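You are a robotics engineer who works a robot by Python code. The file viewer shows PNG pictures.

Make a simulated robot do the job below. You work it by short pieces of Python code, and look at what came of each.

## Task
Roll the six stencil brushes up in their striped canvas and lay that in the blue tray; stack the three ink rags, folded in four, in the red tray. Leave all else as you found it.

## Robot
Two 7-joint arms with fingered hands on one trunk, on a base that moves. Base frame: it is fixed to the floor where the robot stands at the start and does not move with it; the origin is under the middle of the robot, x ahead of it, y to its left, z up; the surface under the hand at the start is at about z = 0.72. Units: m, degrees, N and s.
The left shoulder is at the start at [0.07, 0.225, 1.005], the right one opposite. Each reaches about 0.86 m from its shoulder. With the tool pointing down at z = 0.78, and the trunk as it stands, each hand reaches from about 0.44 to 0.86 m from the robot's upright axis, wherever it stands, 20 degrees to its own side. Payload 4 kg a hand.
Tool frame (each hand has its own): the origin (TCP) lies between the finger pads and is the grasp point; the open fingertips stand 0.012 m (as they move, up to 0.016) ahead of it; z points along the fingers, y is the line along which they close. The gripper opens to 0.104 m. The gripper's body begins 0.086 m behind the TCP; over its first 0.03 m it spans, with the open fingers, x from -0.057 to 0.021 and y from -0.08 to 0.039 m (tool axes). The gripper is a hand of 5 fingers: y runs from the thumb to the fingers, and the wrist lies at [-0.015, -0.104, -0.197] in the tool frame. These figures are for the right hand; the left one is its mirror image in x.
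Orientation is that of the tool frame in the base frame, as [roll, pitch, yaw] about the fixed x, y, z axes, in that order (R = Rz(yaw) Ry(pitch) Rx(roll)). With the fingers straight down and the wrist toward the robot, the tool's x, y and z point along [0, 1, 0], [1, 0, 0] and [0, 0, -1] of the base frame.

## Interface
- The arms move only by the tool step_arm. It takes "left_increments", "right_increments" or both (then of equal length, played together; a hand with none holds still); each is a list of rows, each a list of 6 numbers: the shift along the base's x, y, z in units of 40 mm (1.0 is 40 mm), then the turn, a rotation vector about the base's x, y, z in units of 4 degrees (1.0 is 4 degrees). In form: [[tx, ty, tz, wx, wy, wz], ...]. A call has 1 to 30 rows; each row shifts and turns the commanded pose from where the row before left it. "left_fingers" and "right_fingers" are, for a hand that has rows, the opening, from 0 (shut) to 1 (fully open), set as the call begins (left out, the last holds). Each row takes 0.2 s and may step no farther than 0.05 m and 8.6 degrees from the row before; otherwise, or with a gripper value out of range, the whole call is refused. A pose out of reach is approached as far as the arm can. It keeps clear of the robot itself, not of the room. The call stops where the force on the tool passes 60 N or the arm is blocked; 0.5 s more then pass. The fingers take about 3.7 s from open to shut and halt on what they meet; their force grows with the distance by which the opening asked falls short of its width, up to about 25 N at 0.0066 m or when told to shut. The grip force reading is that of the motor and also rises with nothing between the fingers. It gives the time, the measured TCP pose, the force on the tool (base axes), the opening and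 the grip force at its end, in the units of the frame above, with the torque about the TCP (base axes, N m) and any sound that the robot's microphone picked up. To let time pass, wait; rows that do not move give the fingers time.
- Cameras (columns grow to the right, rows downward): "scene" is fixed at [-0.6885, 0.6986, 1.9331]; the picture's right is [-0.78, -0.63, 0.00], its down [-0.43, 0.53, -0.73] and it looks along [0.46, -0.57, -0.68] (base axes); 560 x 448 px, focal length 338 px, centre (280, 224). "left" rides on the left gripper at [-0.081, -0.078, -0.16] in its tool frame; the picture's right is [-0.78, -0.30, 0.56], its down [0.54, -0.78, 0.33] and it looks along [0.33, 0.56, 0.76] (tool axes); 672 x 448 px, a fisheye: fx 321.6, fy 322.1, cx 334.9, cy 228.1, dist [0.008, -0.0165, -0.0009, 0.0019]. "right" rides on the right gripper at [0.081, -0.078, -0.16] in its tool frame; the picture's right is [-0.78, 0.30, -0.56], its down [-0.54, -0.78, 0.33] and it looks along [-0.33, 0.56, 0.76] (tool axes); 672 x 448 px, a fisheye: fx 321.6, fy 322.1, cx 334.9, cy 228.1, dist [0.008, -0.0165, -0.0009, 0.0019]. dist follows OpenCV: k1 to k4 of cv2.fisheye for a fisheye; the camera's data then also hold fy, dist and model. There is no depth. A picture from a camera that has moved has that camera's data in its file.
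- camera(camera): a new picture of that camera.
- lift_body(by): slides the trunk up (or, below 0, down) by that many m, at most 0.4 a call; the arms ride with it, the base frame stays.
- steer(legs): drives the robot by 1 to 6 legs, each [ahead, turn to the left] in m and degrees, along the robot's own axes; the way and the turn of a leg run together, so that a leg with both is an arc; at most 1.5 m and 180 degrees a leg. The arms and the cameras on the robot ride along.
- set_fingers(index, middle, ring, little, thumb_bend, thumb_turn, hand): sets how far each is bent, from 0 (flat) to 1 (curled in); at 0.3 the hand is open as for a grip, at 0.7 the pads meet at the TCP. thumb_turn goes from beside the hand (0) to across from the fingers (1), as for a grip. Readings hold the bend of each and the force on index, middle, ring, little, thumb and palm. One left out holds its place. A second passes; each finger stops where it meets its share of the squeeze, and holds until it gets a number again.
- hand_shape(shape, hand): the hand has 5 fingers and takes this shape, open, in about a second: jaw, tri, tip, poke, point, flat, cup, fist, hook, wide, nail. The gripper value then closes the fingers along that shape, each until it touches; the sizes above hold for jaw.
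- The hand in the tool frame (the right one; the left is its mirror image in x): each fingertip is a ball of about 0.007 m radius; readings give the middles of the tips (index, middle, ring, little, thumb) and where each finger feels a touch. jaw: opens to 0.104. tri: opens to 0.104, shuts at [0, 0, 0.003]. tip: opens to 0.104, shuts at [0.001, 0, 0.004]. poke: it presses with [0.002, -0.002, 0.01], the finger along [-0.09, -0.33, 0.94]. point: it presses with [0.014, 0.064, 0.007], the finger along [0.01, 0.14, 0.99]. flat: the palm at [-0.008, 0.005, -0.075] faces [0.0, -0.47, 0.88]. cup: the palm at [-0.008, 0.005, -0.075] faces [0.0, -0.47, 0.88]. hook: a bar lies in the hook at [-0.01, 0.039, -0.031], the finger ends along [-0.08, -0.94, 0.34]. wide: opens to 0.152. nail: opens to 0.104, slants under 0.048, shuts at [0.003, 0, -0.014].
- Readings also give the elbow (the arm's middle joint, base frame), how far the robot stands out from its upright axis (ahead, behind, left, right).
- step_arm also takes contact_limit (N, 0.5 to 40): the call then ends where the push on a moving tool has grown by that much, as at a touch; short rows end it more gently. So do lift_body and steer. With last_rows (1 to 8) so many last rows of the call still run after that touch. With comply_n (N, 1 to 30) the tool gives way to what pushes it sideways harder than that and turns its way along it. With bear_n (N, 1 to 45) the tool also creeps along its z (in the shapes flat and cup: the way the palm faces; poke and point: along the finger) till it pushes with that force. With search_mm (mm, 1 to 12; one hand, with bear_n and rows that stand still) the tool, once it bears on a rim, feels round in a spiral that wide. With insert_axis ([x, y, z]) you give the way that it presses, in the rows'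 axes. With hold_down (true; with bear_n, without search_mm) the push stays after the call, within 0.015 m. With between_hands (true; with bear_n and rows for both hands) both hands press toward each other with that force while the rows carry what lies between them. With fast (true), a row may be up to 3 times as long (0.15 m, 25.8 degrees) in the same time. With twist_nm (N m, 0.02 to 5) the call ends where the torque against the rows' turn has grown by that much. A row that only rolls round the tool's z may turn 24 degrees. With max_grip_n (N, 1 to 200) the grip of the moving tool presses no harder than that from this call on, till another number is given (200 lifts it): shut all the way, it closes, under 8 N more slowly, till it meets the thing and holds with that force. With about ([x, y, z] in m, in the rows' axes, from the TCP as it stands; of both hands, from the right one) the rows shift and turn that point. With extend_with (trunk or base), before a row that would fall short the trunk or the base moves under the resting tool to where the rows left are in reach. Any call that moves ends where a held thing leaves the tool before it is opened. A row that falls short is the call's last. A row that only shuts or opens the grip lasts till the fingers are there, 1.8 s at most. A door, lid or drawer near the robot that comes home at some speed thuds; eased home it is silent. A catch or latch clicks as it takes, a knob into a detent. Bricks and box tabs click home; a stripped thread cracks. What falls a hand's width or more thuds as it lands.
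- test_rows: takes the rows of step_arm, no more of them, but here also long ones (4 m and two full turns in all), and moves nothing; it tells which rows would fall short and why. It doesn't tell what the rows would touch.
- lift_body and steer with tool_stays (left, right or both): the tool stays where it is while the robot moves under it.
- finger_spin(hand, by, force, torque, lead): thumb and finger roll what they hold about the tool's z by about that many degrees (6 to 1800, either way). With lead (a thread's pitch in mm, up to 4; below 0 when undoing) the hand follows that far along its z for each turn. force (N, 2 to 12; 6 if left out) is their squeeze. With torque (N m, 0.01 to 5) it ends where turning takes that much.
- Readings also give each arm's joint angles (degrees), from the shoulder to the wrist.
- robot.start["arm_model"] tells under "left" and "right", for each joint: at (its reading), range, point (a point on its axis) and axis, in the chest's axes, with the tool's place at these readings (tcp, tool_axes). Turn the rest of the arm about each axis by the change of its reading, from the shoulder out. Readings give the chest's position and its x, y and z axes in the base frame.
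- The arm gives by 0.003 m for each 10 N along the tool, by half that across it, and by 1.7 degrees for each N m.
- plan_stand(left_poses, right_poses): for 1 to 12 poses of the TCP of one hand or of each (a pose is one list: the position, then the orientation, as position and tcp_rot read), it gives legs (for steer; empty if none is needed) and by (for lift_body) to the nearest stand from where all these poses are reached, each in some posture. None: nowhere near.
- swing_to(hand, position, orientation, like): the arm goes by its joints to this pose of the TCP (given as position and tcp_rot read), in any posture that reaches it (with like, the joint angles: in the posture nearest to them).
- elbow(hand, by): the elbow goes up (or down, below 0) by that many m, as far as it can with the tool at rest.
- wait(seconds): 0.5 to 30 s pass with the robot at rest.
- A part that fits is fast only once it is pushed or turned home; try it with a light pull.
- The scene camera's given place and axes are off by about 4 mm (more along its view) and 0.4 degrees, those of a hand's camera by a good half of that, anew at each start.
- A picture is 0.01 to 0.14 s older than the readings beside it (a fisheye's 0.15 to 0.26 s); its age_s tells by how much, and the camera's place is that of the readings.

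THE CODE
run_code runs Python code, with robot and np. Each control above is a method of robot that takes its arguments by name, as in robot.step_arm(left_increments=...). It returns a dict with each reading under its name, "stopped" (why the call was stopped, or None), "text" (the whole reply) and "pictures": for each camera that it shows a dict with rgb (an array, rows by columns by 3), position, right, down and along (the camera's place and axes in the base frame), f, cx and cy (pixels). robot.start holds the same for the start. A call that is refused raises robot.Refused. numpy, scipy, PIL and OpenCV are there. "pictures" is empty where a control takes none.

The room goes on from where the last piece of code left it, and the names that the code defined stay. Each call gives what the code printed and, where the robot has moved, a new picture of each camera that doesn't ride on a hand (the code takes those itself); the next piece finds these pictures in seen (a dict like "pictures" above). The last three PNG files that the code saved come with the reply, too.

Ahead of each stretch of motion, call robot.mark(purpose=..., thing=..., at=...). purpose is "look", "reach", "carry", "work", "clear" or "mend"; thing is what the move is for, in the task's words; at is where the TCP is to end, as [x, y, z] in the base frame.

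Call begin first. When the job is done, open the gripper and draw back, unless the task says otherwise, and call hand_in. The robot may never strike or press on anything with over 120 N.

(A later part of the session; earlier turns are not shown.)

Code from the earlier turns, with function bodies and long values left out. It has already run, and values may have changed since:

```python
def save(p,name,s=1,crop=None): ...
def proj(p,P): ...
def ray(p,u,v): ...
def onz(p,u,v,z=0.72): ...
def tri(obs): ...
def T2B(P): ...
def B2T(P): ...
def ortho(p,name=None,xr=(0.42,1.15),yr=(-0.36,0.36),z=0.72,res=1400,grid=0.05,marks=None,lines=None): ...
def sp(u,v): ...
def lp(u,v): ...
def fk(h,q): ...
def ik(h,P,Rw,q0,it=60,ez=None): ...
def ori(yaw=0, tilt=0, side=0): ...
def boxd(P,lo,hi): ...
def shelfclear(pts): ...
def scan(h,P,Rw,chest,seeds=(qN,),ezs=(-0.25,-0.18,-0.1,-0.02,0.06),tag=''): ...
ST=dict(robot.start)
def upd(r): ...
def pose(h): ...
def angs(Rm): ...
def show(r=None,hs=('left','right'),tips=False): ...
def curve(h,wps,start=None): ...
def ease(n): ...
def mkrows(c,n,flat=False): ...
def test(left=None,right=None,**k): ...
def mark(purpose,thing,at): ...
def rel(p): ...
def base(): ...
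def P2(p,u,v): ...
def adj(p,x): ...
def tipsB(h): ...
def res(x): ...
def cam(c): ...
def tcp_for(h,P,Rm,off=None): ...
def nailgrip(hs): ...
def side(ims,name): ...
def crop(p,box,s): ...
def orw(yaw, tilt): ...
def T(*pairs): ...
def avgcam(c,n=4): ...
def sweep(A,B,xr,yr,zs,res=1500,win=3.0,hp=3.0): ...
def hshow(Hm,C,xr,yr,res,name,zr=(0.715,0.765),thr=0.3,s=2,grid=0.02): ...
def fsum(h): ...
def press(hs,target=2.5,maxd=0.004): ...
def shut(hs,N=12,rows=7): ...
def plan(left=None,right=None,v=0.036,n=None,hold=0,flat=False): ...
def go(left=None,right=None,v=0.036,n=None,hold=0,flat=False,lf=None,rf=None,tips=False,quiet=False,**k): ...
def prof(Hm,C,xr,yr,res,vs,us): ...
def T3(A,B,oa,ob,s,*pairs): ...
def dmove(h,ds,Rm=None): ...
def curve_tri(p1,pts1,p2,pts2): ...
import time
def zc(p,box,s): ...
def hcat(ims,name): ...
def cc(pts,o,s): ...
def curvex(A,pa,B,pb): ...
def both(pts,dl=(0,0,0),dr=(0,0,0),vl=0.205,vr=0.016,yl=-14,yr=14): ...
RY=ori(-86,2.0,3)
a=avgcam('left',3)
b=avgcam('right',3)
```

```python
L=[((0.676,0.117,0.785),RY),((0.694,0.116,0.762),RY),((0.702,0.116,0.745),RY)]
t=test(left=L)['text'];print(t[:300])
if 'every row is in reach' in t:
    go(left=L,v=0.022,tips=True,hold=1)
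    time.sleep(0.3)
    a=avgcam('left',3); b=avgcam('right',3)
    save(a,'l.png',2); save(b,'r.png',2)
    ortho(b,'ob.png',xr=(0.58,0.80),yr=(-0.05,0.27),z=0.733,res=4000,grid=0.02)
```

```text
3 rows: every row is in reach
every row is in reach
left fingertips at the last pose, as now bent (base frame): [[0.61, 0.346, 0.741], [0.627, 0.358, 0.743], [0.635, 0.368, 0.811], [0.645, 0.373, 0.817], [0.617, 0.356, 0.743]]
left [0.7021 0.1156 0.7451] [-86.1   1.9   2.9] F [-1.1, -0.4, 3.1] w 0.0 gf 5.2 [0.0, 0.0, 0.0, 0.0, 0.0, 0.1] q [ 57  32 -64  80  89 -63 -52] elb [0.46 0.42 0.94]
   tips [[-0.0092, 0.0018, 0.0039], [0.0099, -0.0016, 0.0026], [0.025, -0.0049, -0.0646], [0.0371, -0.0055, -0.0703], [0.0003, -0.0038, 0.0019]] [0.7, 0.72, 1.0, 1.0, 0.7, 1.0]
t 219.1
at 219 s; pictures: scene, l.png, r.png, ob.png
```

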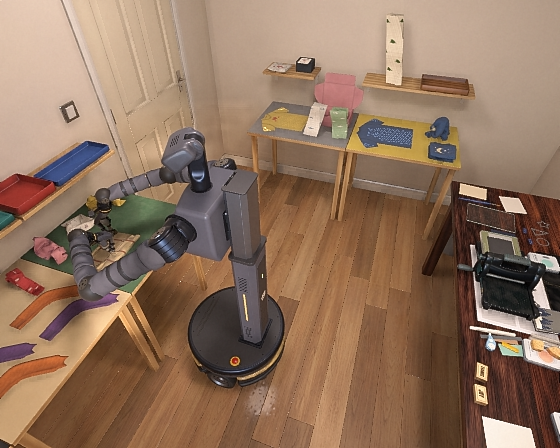

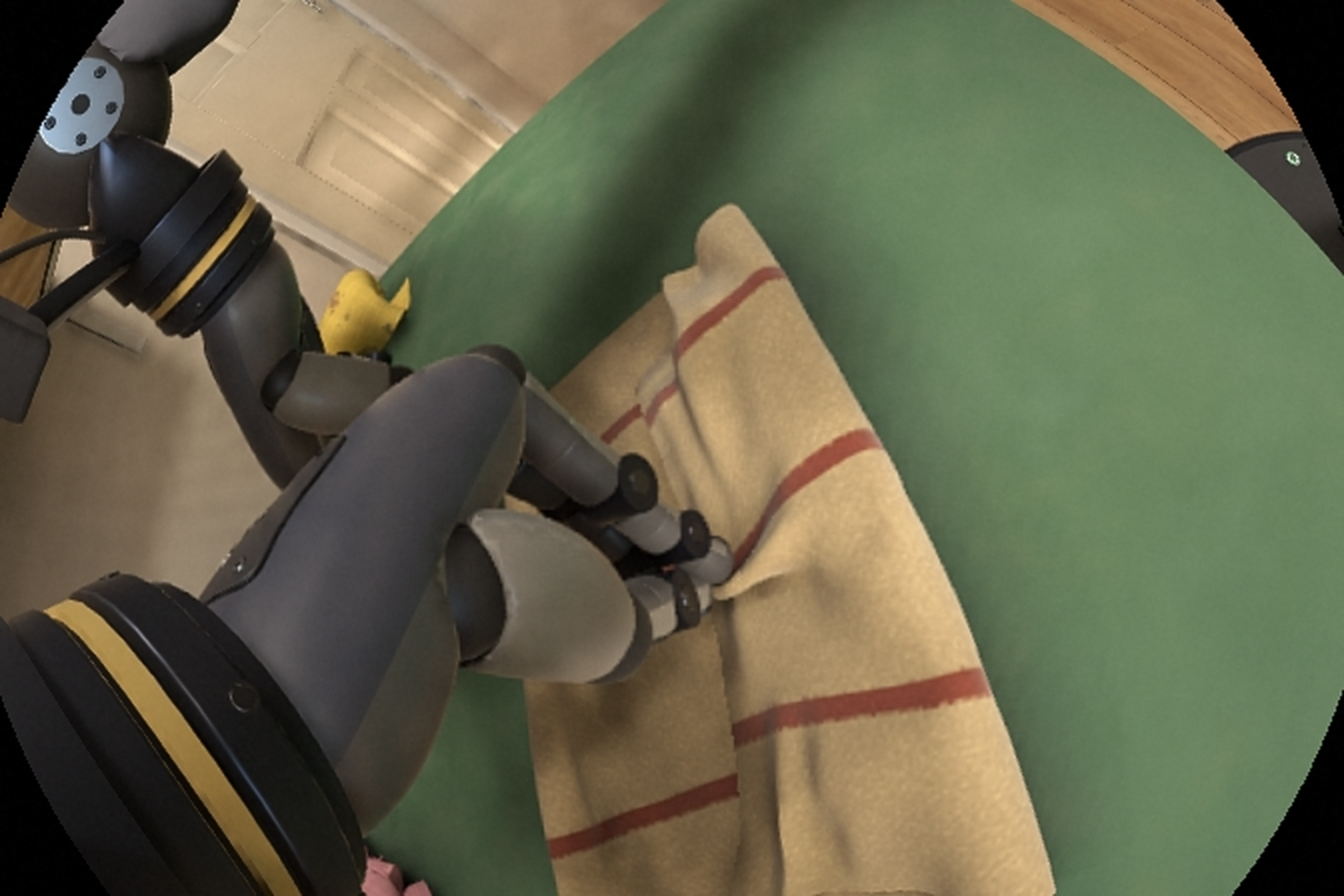

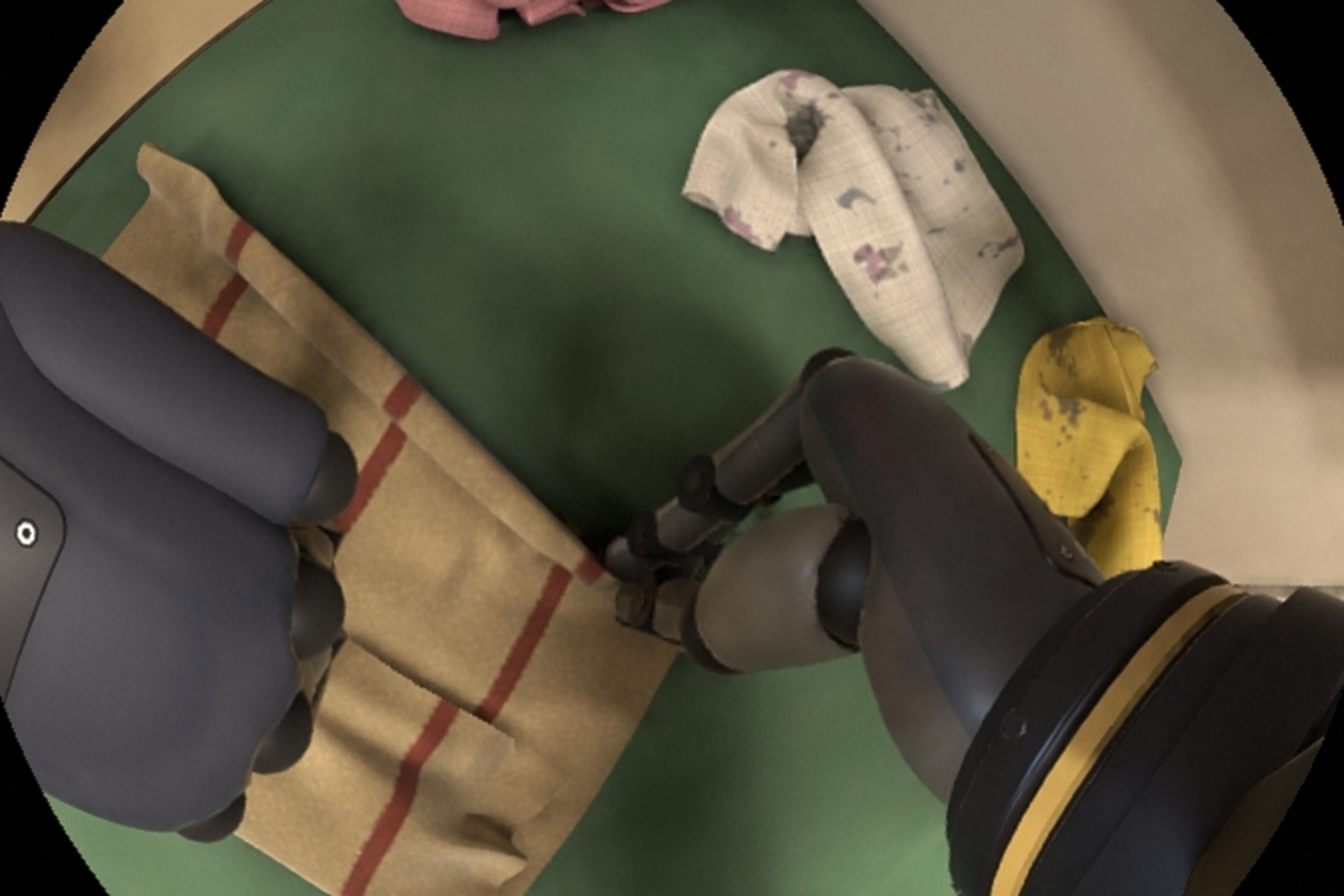

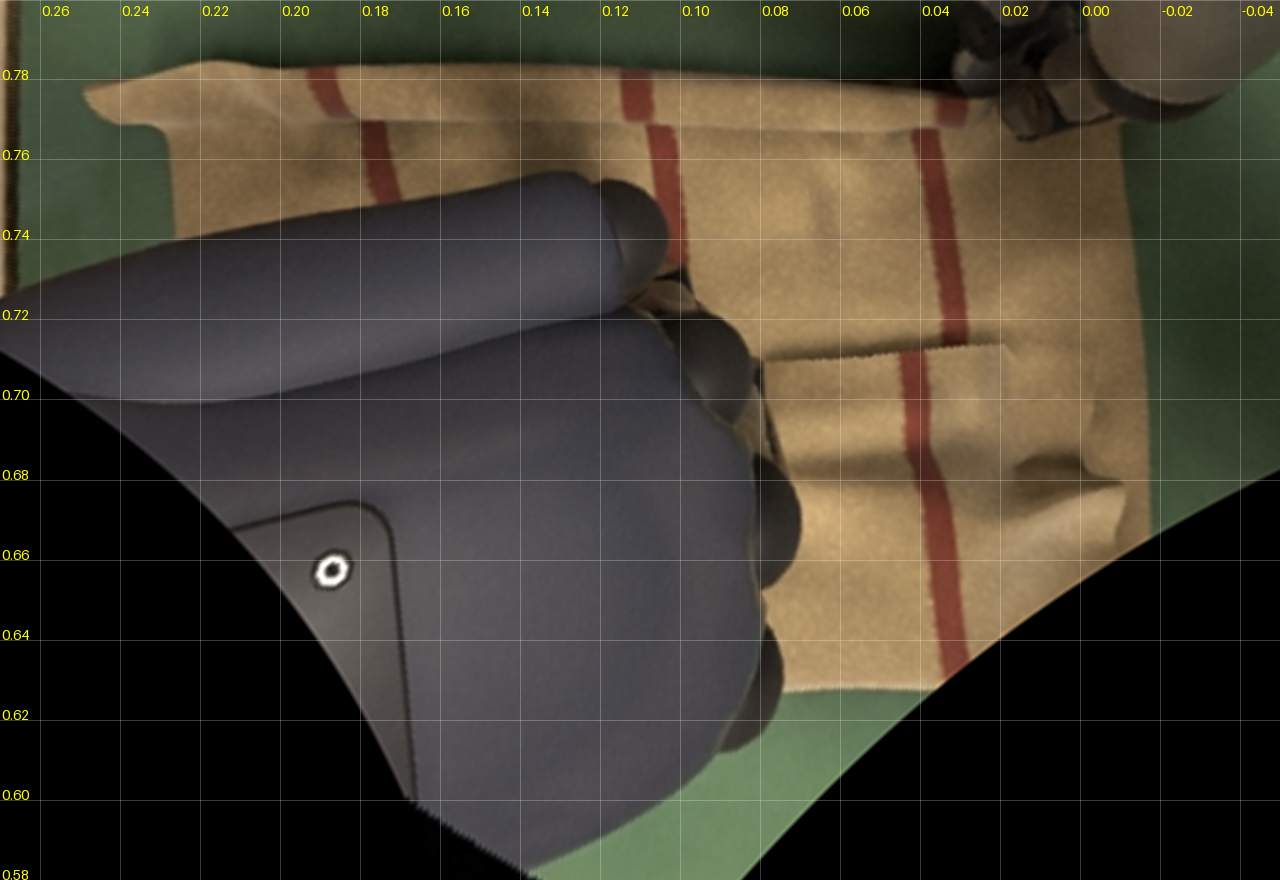

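```python
ortho(a,'oa.png',xr=(0.58,0.80),yr=(-0.05,0.27),z=0.733,res=4000,grid=0.02)
print(B2T(a['position']))
```

```text
[0.60863311 0.19001054 0.89607167]
at 219 s; pictures: oa.png
```

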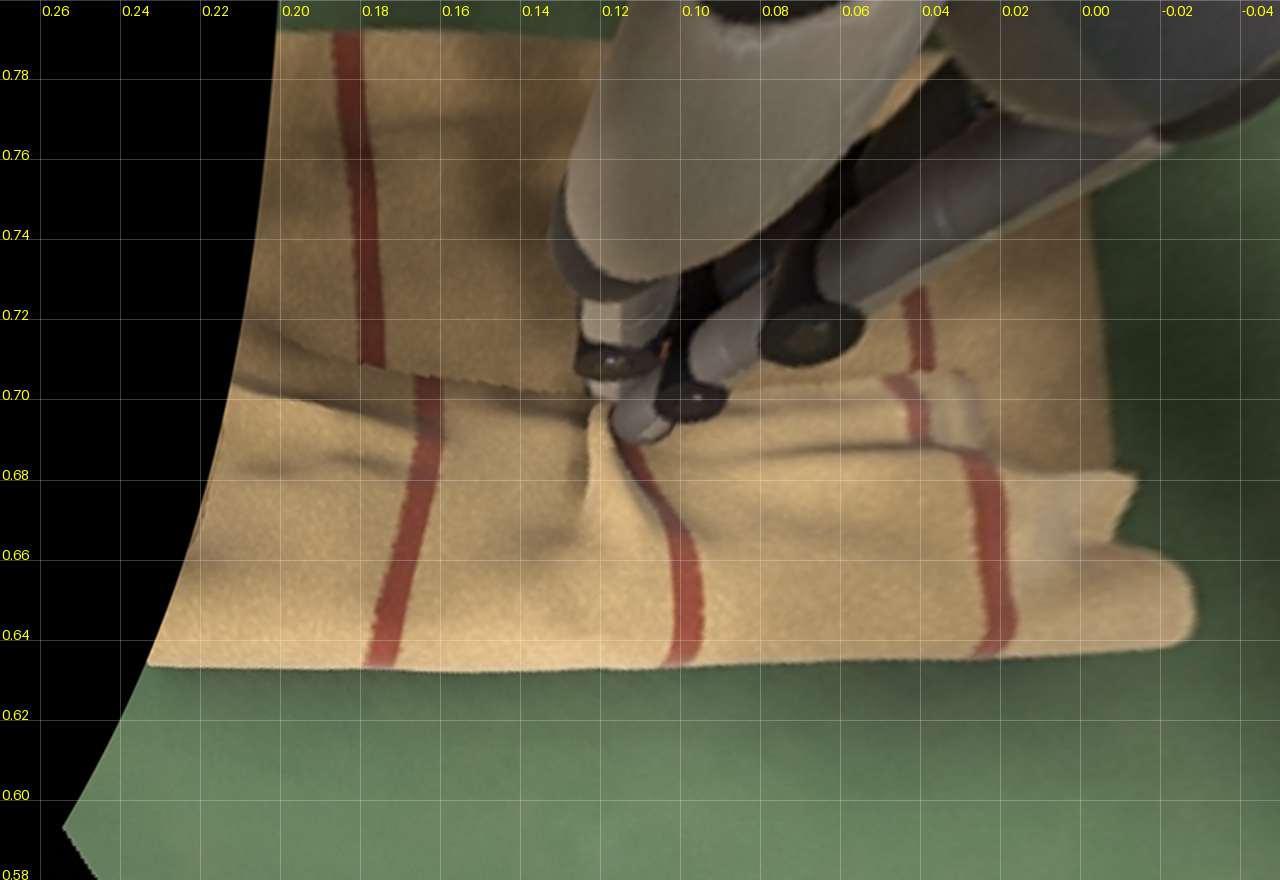

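```python
mark('reach','striped canvas, far edge',(0.778,0.208,0.736))
go(left=[((0.702,0.116,0.745),RY)],n=3,lf=0.26,quiet=True)
L=[((0.702,0.120,0.768),ori(-80,1,2)),((0.735,0.17,0.778),ori(-48,-1.5)),((0.778,0.208,0.770),ori(-14,-1.5))]
t=test(left=L)['text'];print(t[:100])
if 'every row is in reach' in t:
    go(left=L,v=0.036,hold=1)
    time.sleep(0.3)
    a=avgcam('left',4); b=avgcam('right',4)
    save(a,'l.png',2)
    ortho(a,'oa.png',xr=(0.60,0.82),yr=(-0.05,0.27),z=0.735,res=4000,grid=0.02)
    ortho(b,'ob.png',xr=(0.60,0.82),yr=(-0.05,0.27),z=0.735,res=4000,grid=0.02)
    print(B2T(a['position']),B2T(b['position']))
```

```text
12 rows: every row is in reach
every row is in reach
left fingertips at the last pose, as now bent (base frame): [[0.678, 0.459, 0.
left [0.7778 0.2086 0.7696] [-14.   -1.3  -0.2] F [2.2, 1.9, -2.3] w 0.0275 gf 0.0 [0.0, 0.0, 0.1, 0.0, 0.0, 0.0] q [ 57  37 -62  87  46 -63  32] elb [0.44 0.44 0.96]
t 223.8
[0.68840138 0.14845924 0.92933245] [0.75429696 0.08578039 0.92918229]
at 224 s; pictures: scene, l.png, oa.png, ob.png
```

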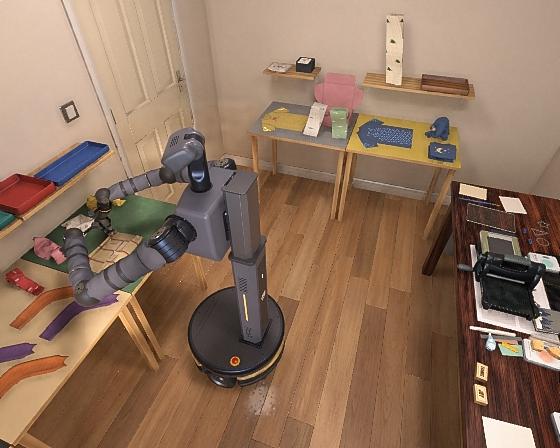

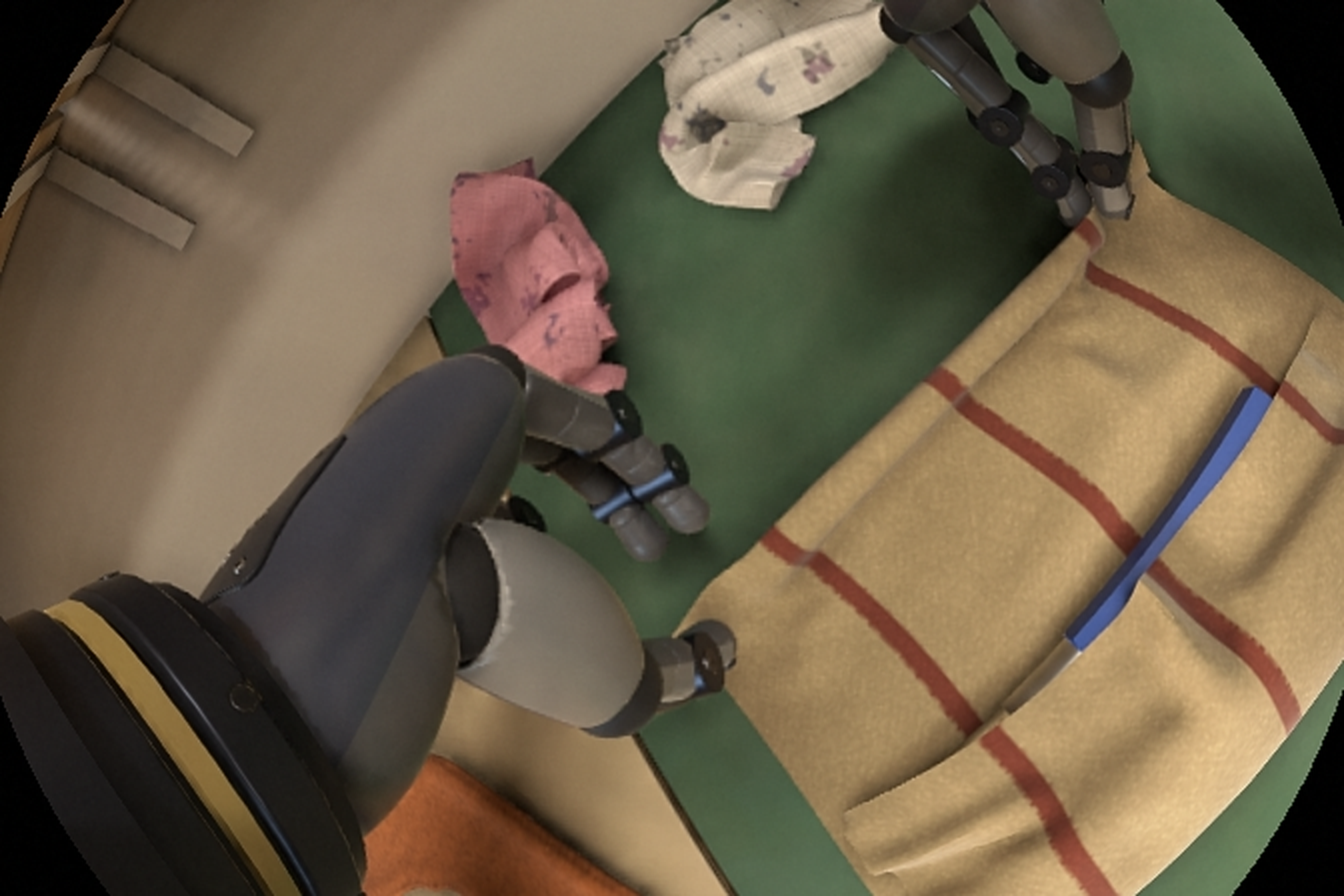

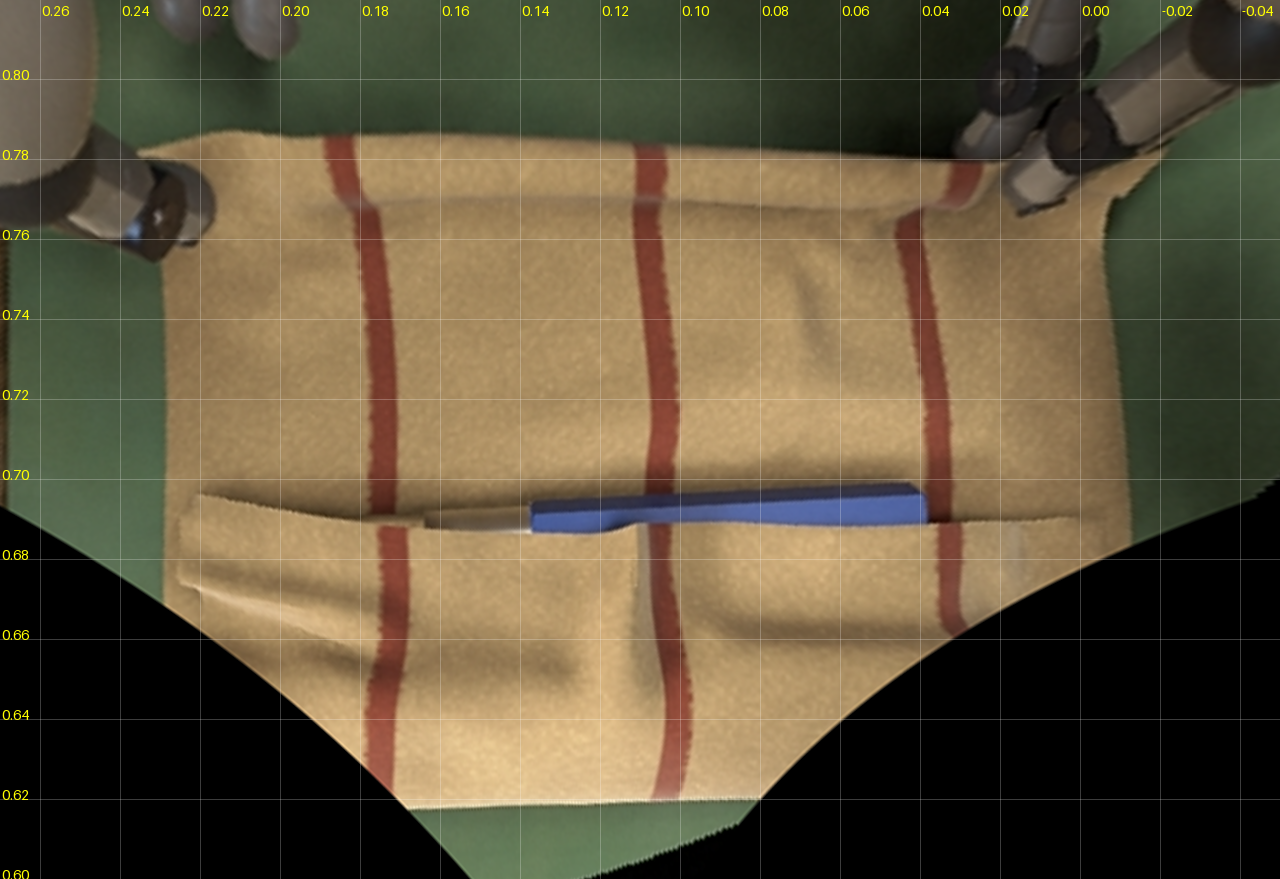

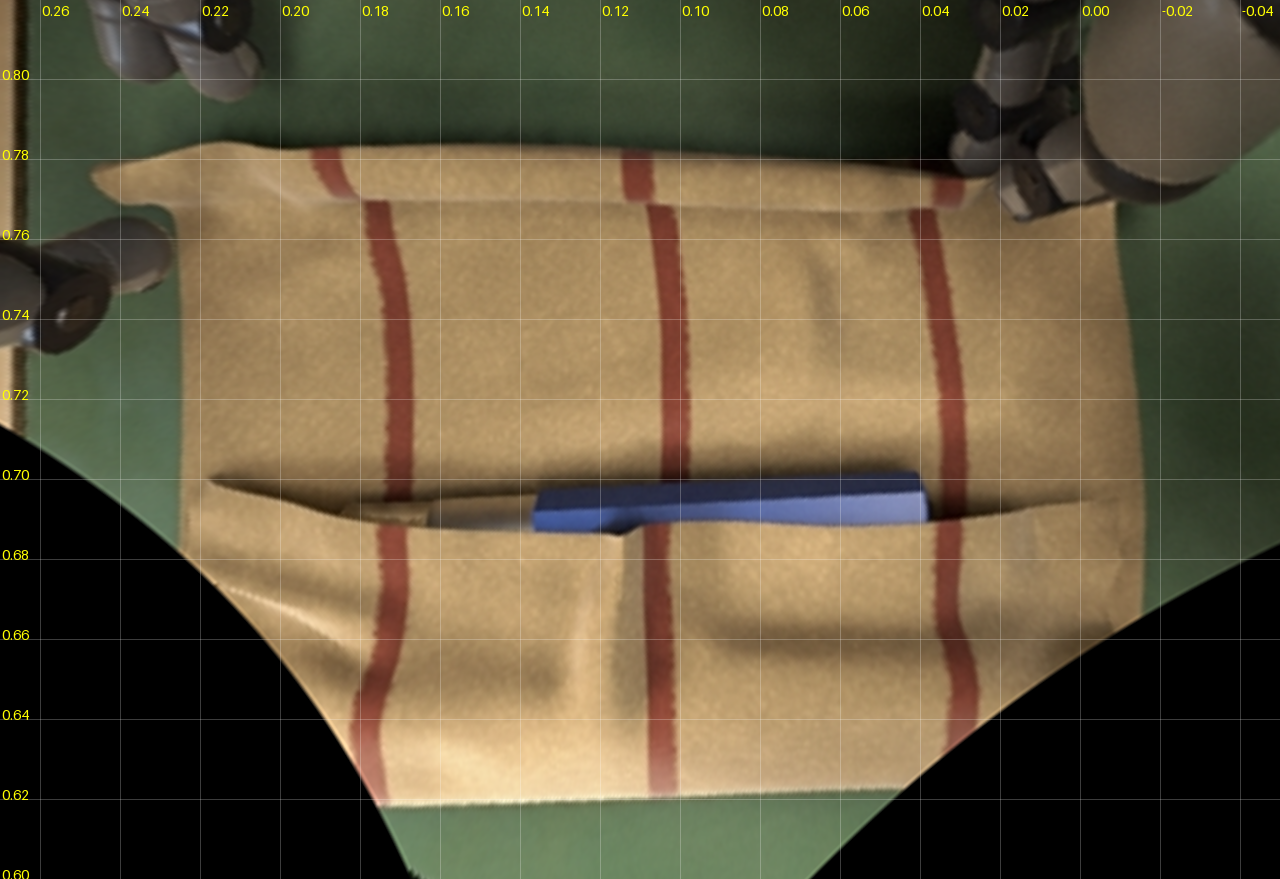

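```python
RL=ori(-14,-1.5)
go(left=[((0.780,0.206,0.738),RL)],v=0.02,quiet=True)
shut(('left',),12,7)
mark('work','striped canvas, far flap',(0.665,0.016,0.85))
L=[((0.765,0.206,0.778),orw(-14,-2)),((0.725,0.206,0.820),orw(-14,-3)),((0.672,0.206,0.846),orw(-14,-4))]
Rr=[((0.768,0.016,0.780),orw(10,-15)),((0.728,0.016,0.821),orw(13,-8)),((0.675,0.016,0.846),orw(14,-4))]
print(test(left=L,right=Rr)['text'][:100])
go(left=L,right=Rr,v=0.022,hold=1)
time.sleep(0.3)
a=avgcam('left',3); b=avgcam('right',3)
save(a,'l.png',2); save(b,'r.png',2)
ortho(a,'oa.png',xr=(0.56,0.74),yr=(-0.05,0.27),z=0.735,res=4000,grid=0.02)
```

```text
left [0.7798 0.2056 0.7381] [-14.1  -1.6   0.2] F [4.5, 1.5, -3.4] w 0.0 gf 12.1 [0.0, 0.0, 0.0, 0.0, 0.0, 0.0] q [ 55  36 -63  83  44 -60  32] elb [0.44 0.44 0.94]
   tips [[-0.0101, 0.0021, 0.0036], [0.0068, 0.002, 0.0043], [0.0254, -0.0054, -0.0635], [0.0371, -0.0063, -0.0695], [-0.0012, -0.0087, 0.0035]] [0.7, 0.71, 1.0, 1.0, 0.7, 1.0]
t 227.3
6 rows: every row is in reach
every row is in reach
left fingertips at the last pose, as now bent (base frame): [[0.562, 0.417, 0.
left [0.6724 0.2063 0.8461] [-13.6  -3.7  -0.9] F [5.5, 1.0, -4.7] w 0.0 gf 12.2 [0.0, 0.0, 0.0, 0.1, 0.0, 0.0] q [ 58  48 -59 114  51 -79  45] elb [0.41 0.49 0.98]
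right [0.6756 0.0161 0.8458] [13.9 -4.   1.2] F [0.3, 1.4, 0.0] w 0.0 gf 11.9 [0.0, 0.0, 0.0, 0.0, 0.0, 0.0] q [  79   26  -85  104 -129   77 -114] elb [ 0.5  -0.32  1.04]
t 229.9
at 233 s; pictures: scene, l.png, r.png, oa.png
```

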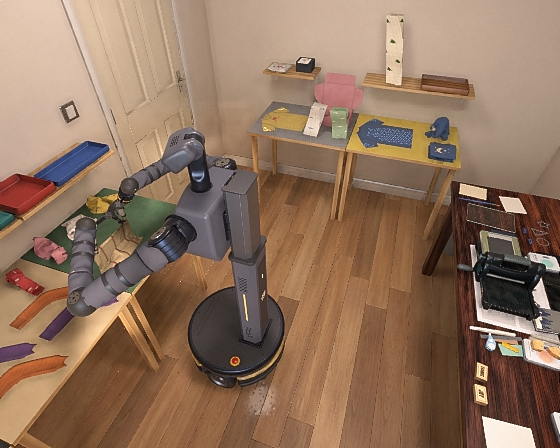

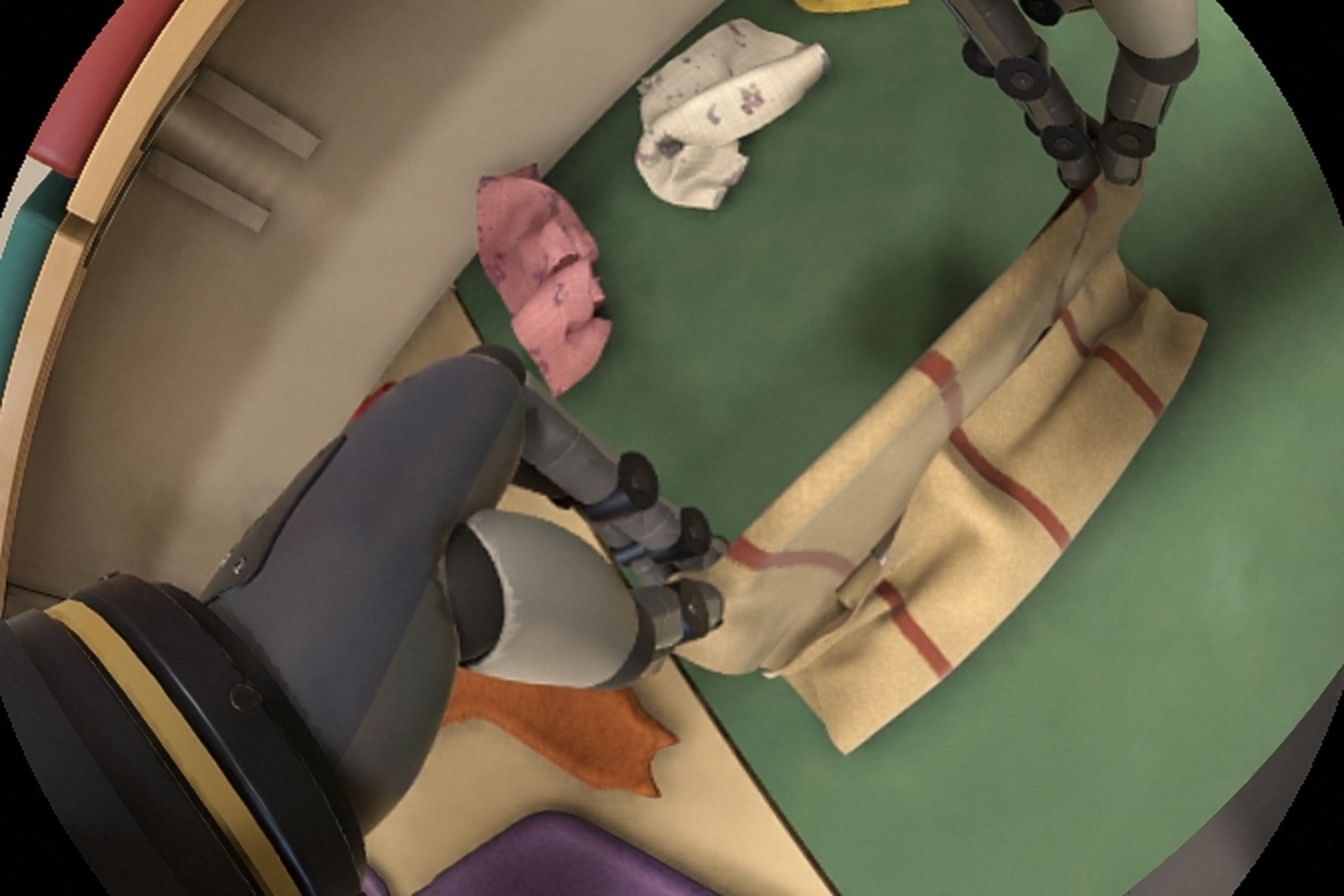

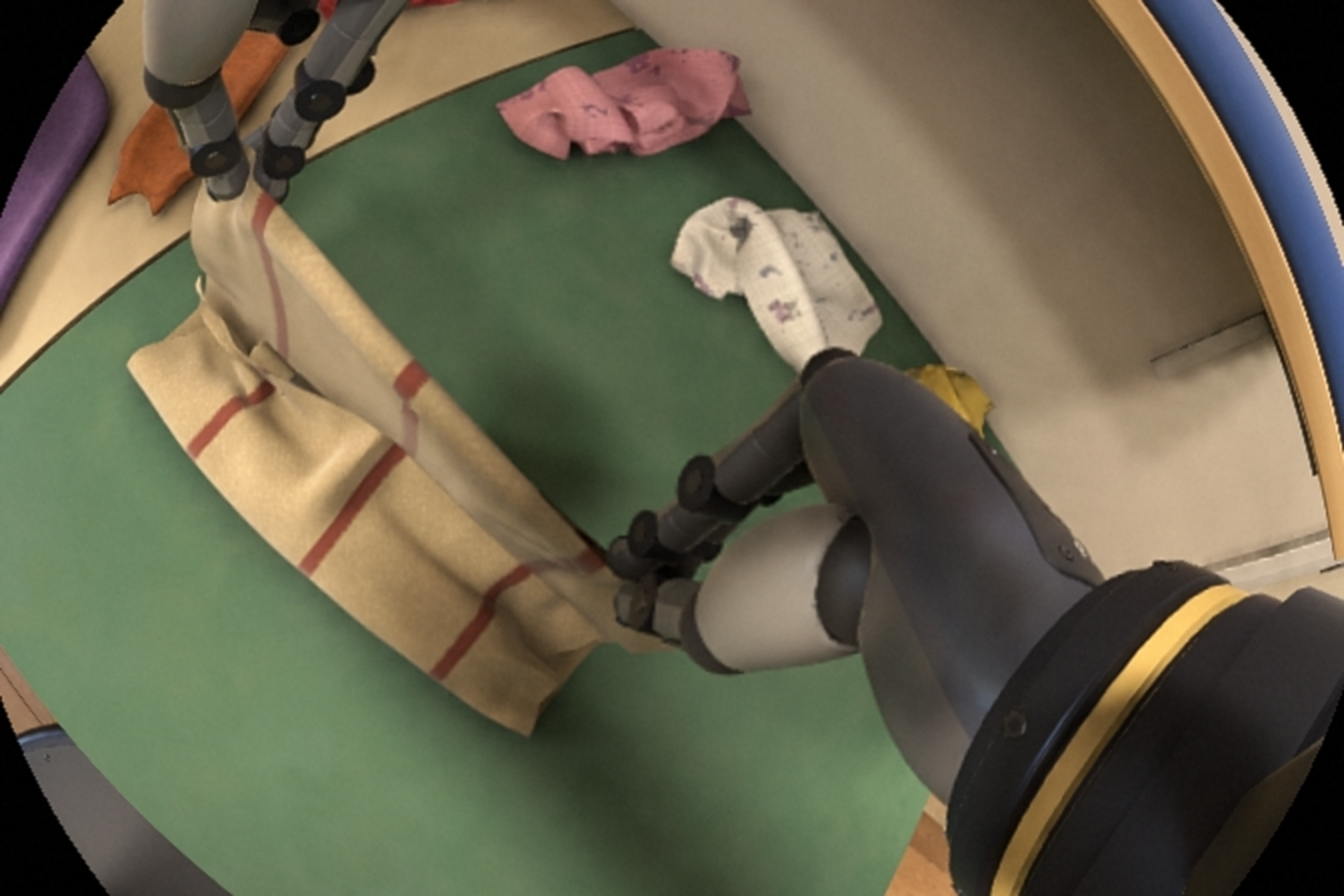

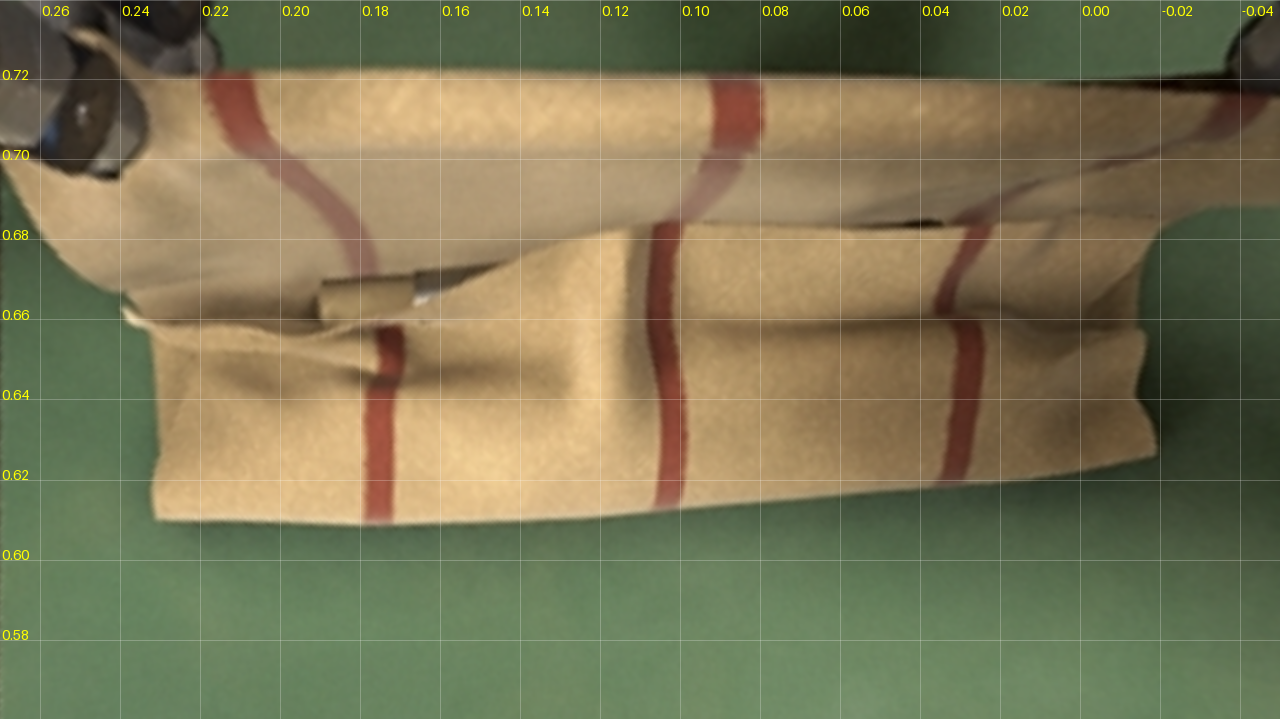

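```python
L=[((0.660,0.206,0.859),orw(-14,-4))]
Rr=[((0.661,0.016,0.868),orw(14,-4))]
go(left=L,right=Rr,v=0.008,hold=1)
time.sleep(0.3)
a=avgcam('left',4); b=avgcam('right',4)
save(a,'l.png',2)
ortho(a,'oa.png',xr=(0.56,0.74),yr=(-0.05,0.27),z=0.74,res=4000,grid=0.02)
ortho(b,'ob.png',xr=(0.56,0.74),yr=(-0.05,0.27),z=0.74,res=4000,grid=0.02)
xr,yr=(0.58,0.70),(-0.04,0.26)
Hm,C=sweep(a,b,xr,yr,np.arange(0.715,0.785,0.001))
prof(Hm,C,xr,yr,1500,[0.2,0.175,0.14,0.105,0.07,0.033,0.0],np.arange(0.60,0.69,0.005))
```

```text
left [0.6603 0.2059 0.8593] [-14.1  -3.7  -1. ] F [4.8, 0.5, -4.2] w 0.0 gf 11.9 [0.1, 0.0, 0.1, 0.0, 0.0, 0.0] q [ 59  49 -58 117  52 -81  45] elb [0.41 0.5  0.99]
right [0.6608 0.0163 0.8684] [14.4 -4.   1.2] F [-0.1, 1.9, -0.7] w 0.0 gf 11.8 [0.0, 0.0, 0.0, 0.0, 0.1, 0.1] q [  81   27  -84  108 -127   80 -113] elb [ 0.5  -0.33  1.05]
t 236.9
u      600  605  610  615  620  625  630  635  640  645  650  655  660  665  670  675  680  685
0.200   48   21   21   22   24   17   42   47   44   43   57   43   17    8    4   -2   12   -1
0.175   19   23   25   27   27   27   29   28   27   39   25   19    5   11   -5    2   24   15
0.140   -5   -5   22   28   28   29   29   30   40   35   35   34   19    5   -5    1   16   65
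0.105   -5   22   25   27   29   30   32   34   38   41   40   30   21   12   -2   -5   -5   65
0.070   -5   -5   -5   27   65   33   33   34   65   52   32   42   50   33   15   -5   32   29
0.033    3   -5   22   27   30   32   31   30   33   35   37   33    8   -5   -5   -5   11    4
0.000   17   -5   -5    9   19   21   20   43   40    8   18   25   38   22    5    0   13   40
at 237 s; pictures: scene, l.png, oa.png, ob.png
```

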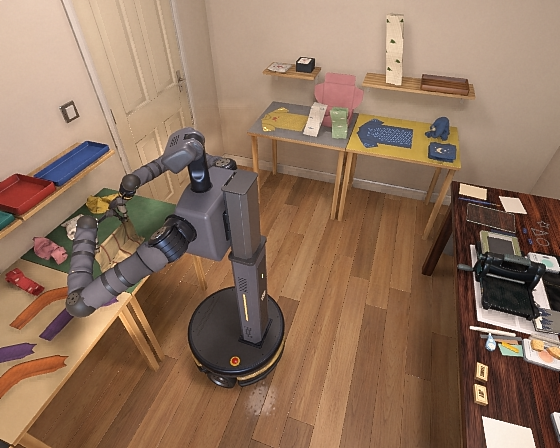

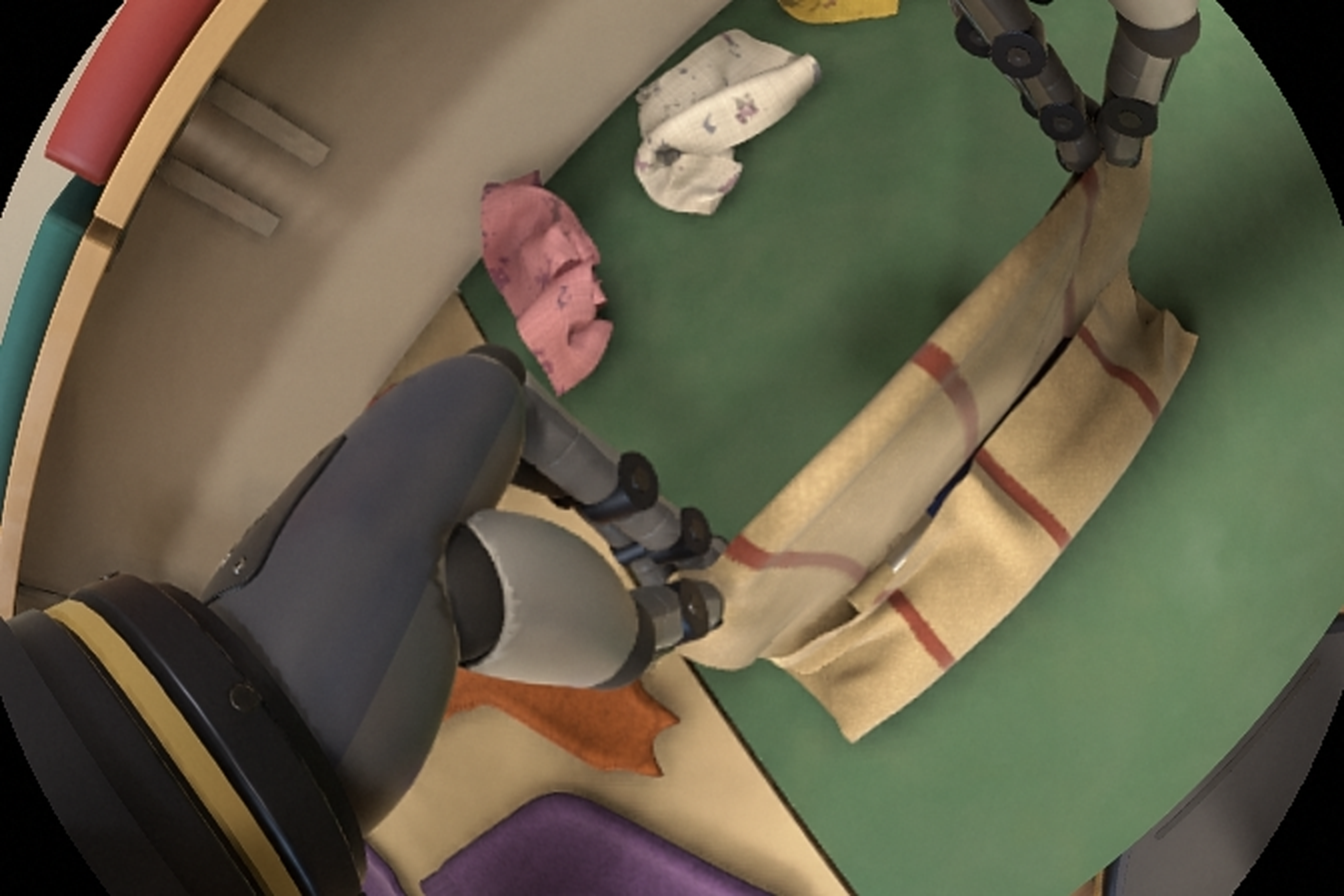

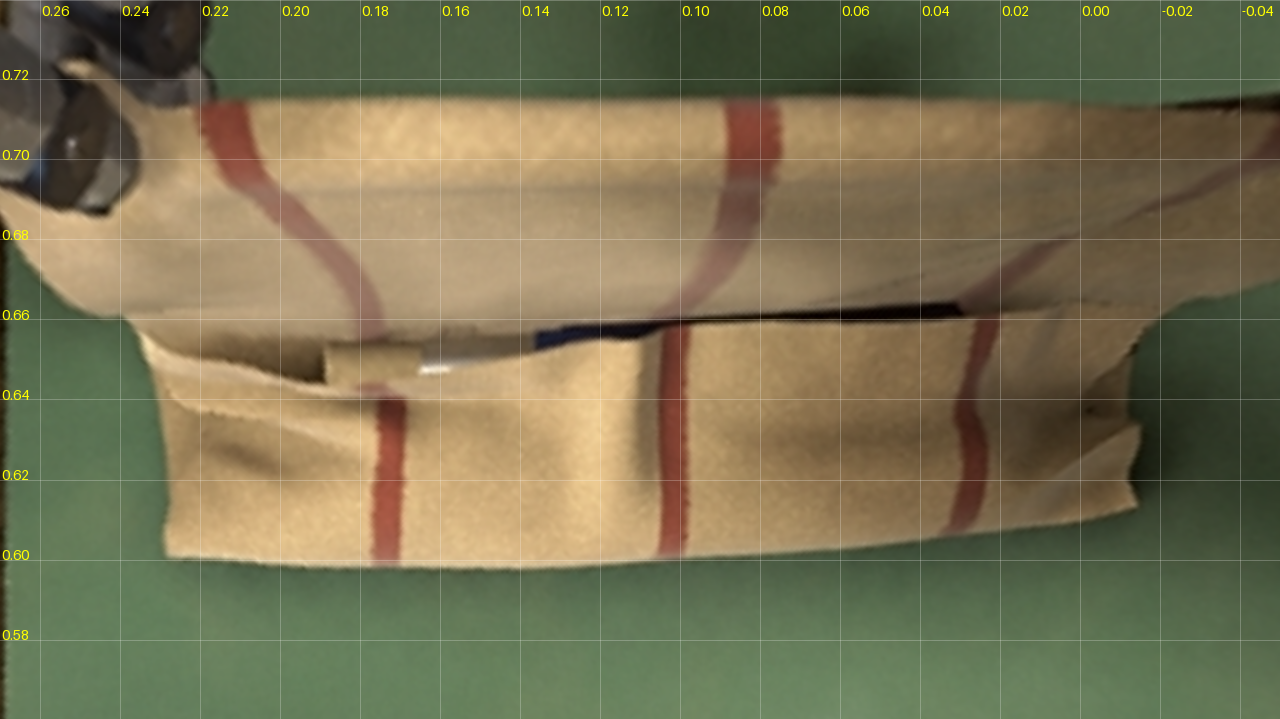

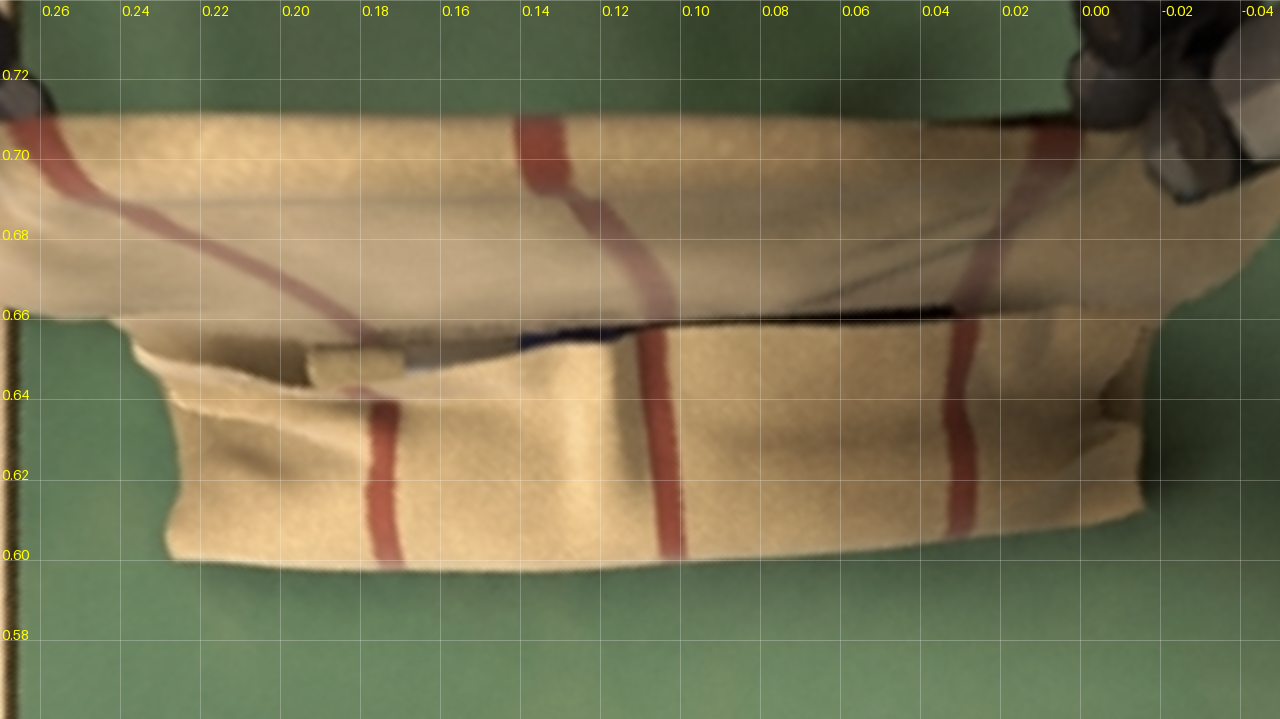

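```python
qF=[79,26,-85,104,-129,77,-114]
for cz in (1.25,1.35,1.43):
    for tl in (-10,10,25):
        scan('right',(0.965,-0.11,1.07),ori(0,tl),np.array([0.255,0.036,cz]),seeds=(qF,),ezs=(-0.18,-0.08,0.02),tag='cz %.2f tilt %d'%(cz,tl))
ch=B2T(ST['chest position'])
for tl in (-15,-5,5): scan('right',(0.63,0.10,0.74),ori(3,tl),ch,seeds=(qF,),ezs=(-0.18,-0.08,0.02),tag='grasp tilt %d'%tl)
L=[((0.62,0.206,0.845),orw(-14,-6)),((0.575,0.206,0.80),orw(-14,-8)),((0.558,0.206,0.765),orw(-14,-10)),((0.562,0.206,0.740),ori(-14,-10,-25))]
Rr=[((0.62,0.016,0.852),orw(14,-6)),((0.572,0.016,0.803),orw(14,-10)),((0.555,0.016,0.765),orw(14,-14)),((0.559,0.016,0.740),orw(14,-14))]
r=test(left=L,right=Rr)
```

```text
right (0.965, -0.11, 1.07) cz 1.25 tilt -10
   q[  73   14  -45   59 -141   90 -153] elbow[ 0.64 -0.26  1.17] clr 0.101
   q[  94   22  -91   59 -104   71 -140] elbow[ 0.64 -0.3   1.27] clr 0.101
right (0.965, -0.11, 1.07) cz 1.25 tilt 10
   q[  73   29  -63   83 -142   73 -132] elbow[ 0.61 -0.33  1.17] clr 0.077
   q[  94   32  -98   83 -127   58 -116] elbow[ 0.61 -0.35  1.27] clr 0.077
right (0.965, -0.11, 1.07) cz 1.25 tilt 25
   q[  72   35  -73   93 -158   63 -115] elbow[ 0.59 -0.37  1.17] clr 0.057
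   q[  95   36 -105   93 -151   55  -94] elbow[ 0.6  -0.37  1.27] clr 0.057
right (0.965, -0.11, 1.07) cz 1.35 tilt -10
   q[  74   20  -70   58 -126   71 -143] elbow[ 0.63 -0.29  1.27] clr 0.101
   q[  95   19 -116   58  -92   51 -136] elbow[ 0.64 -0.28  1.37] clr 0.101
right (0.965, -0.11, 1.07) cz 1.35 tilt 10
   q[  52   21  -45   80 -160   69 -141] elbow[ 0.58 -0.3   1.17] clr 0.077
   q[  74   31  -83   80 -143   58 -119] elbow[ 0.61 -0.34  1.27] clr 0.077
   q[  96   27 -118   80 -132   44  -99] elbow[ 0.63 -0.33  1.37] clr 0.077
right (0.965, -0.11, 1.07) cz 1.35 tilt 25
   q[  96   28 -126   88 -162   48  -70] elbow[ 0.62 -0.33  1.37] clr 0.057
right (0.965, -0.11, 1.07) cz 1.43 tilt -10
   q[  54    6  -30   52 -161   74 -161] elbow[ 0.6  -0.22  1.25] clr 0.101
   q[  75   19  -90   52 -116   56 -139] elbow[ 0.63 -0.28  1.35] clr 0.101
right (0.965, -0.11, 1.07) cz 1.43 tilt 10
   q[  52   24  -59   73 -160   56 -131] elbow[ 0.58 -0.31  1.25] clr 0.077
   q[  75   28  -99   73 -146   46 -106] elbow[ 0.61 -0.33  1.35] clr 0.077
   q[  96   17 -140   73 -139   31  -76] elbow[ 0.64 -0.27  1.45] clr 0.077
right (0.965, -0.11, 1.07) cz 1.43 tilt 25
   none
right (0.63, 0.1, 0.74) grasp tilt -15
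   q[  56    7  -73   90 -145   92 -111] elbow[ 0.48 -0.21  0.92] clr 0.254
   q[  76    8  -98   90 -126   77  -95] elbow[ 0.53 -0.22  1.02] clr 0.254
   q[  95    2 -121   90 -109   58  -85] elbow[ 0.54 -0.18  1.12] clr 0.254
right (0.63, 0.1, 0.74) grasp tilt -5
   q[  56    9  -79   96 -154   90 -104] elbow[ 0.48 -0.22  0.92] clr 0.283
   q[  77    9 -102   96 -138   78  -86] elbow[ 0.53 -0.22  1.02] clr 0.283
   q[  95    1 -123   96 -125   62  -71] elbow[ 0.54 -0.18  1.12] clr 0.283
right (0.63, 0.1, 0.74) grasp tilt 5
   q[  77    9 -107  101 -149   81  -77] elbow[ 0.53 -0.22  1.02] clr 0.308
   q[  96   -1 -127  101 -137   68  -59] elbow[ 0.54 -0.17  1.12] clr 0.299
9 rows: every row is in reach
at 237 s; pictures: scene
```

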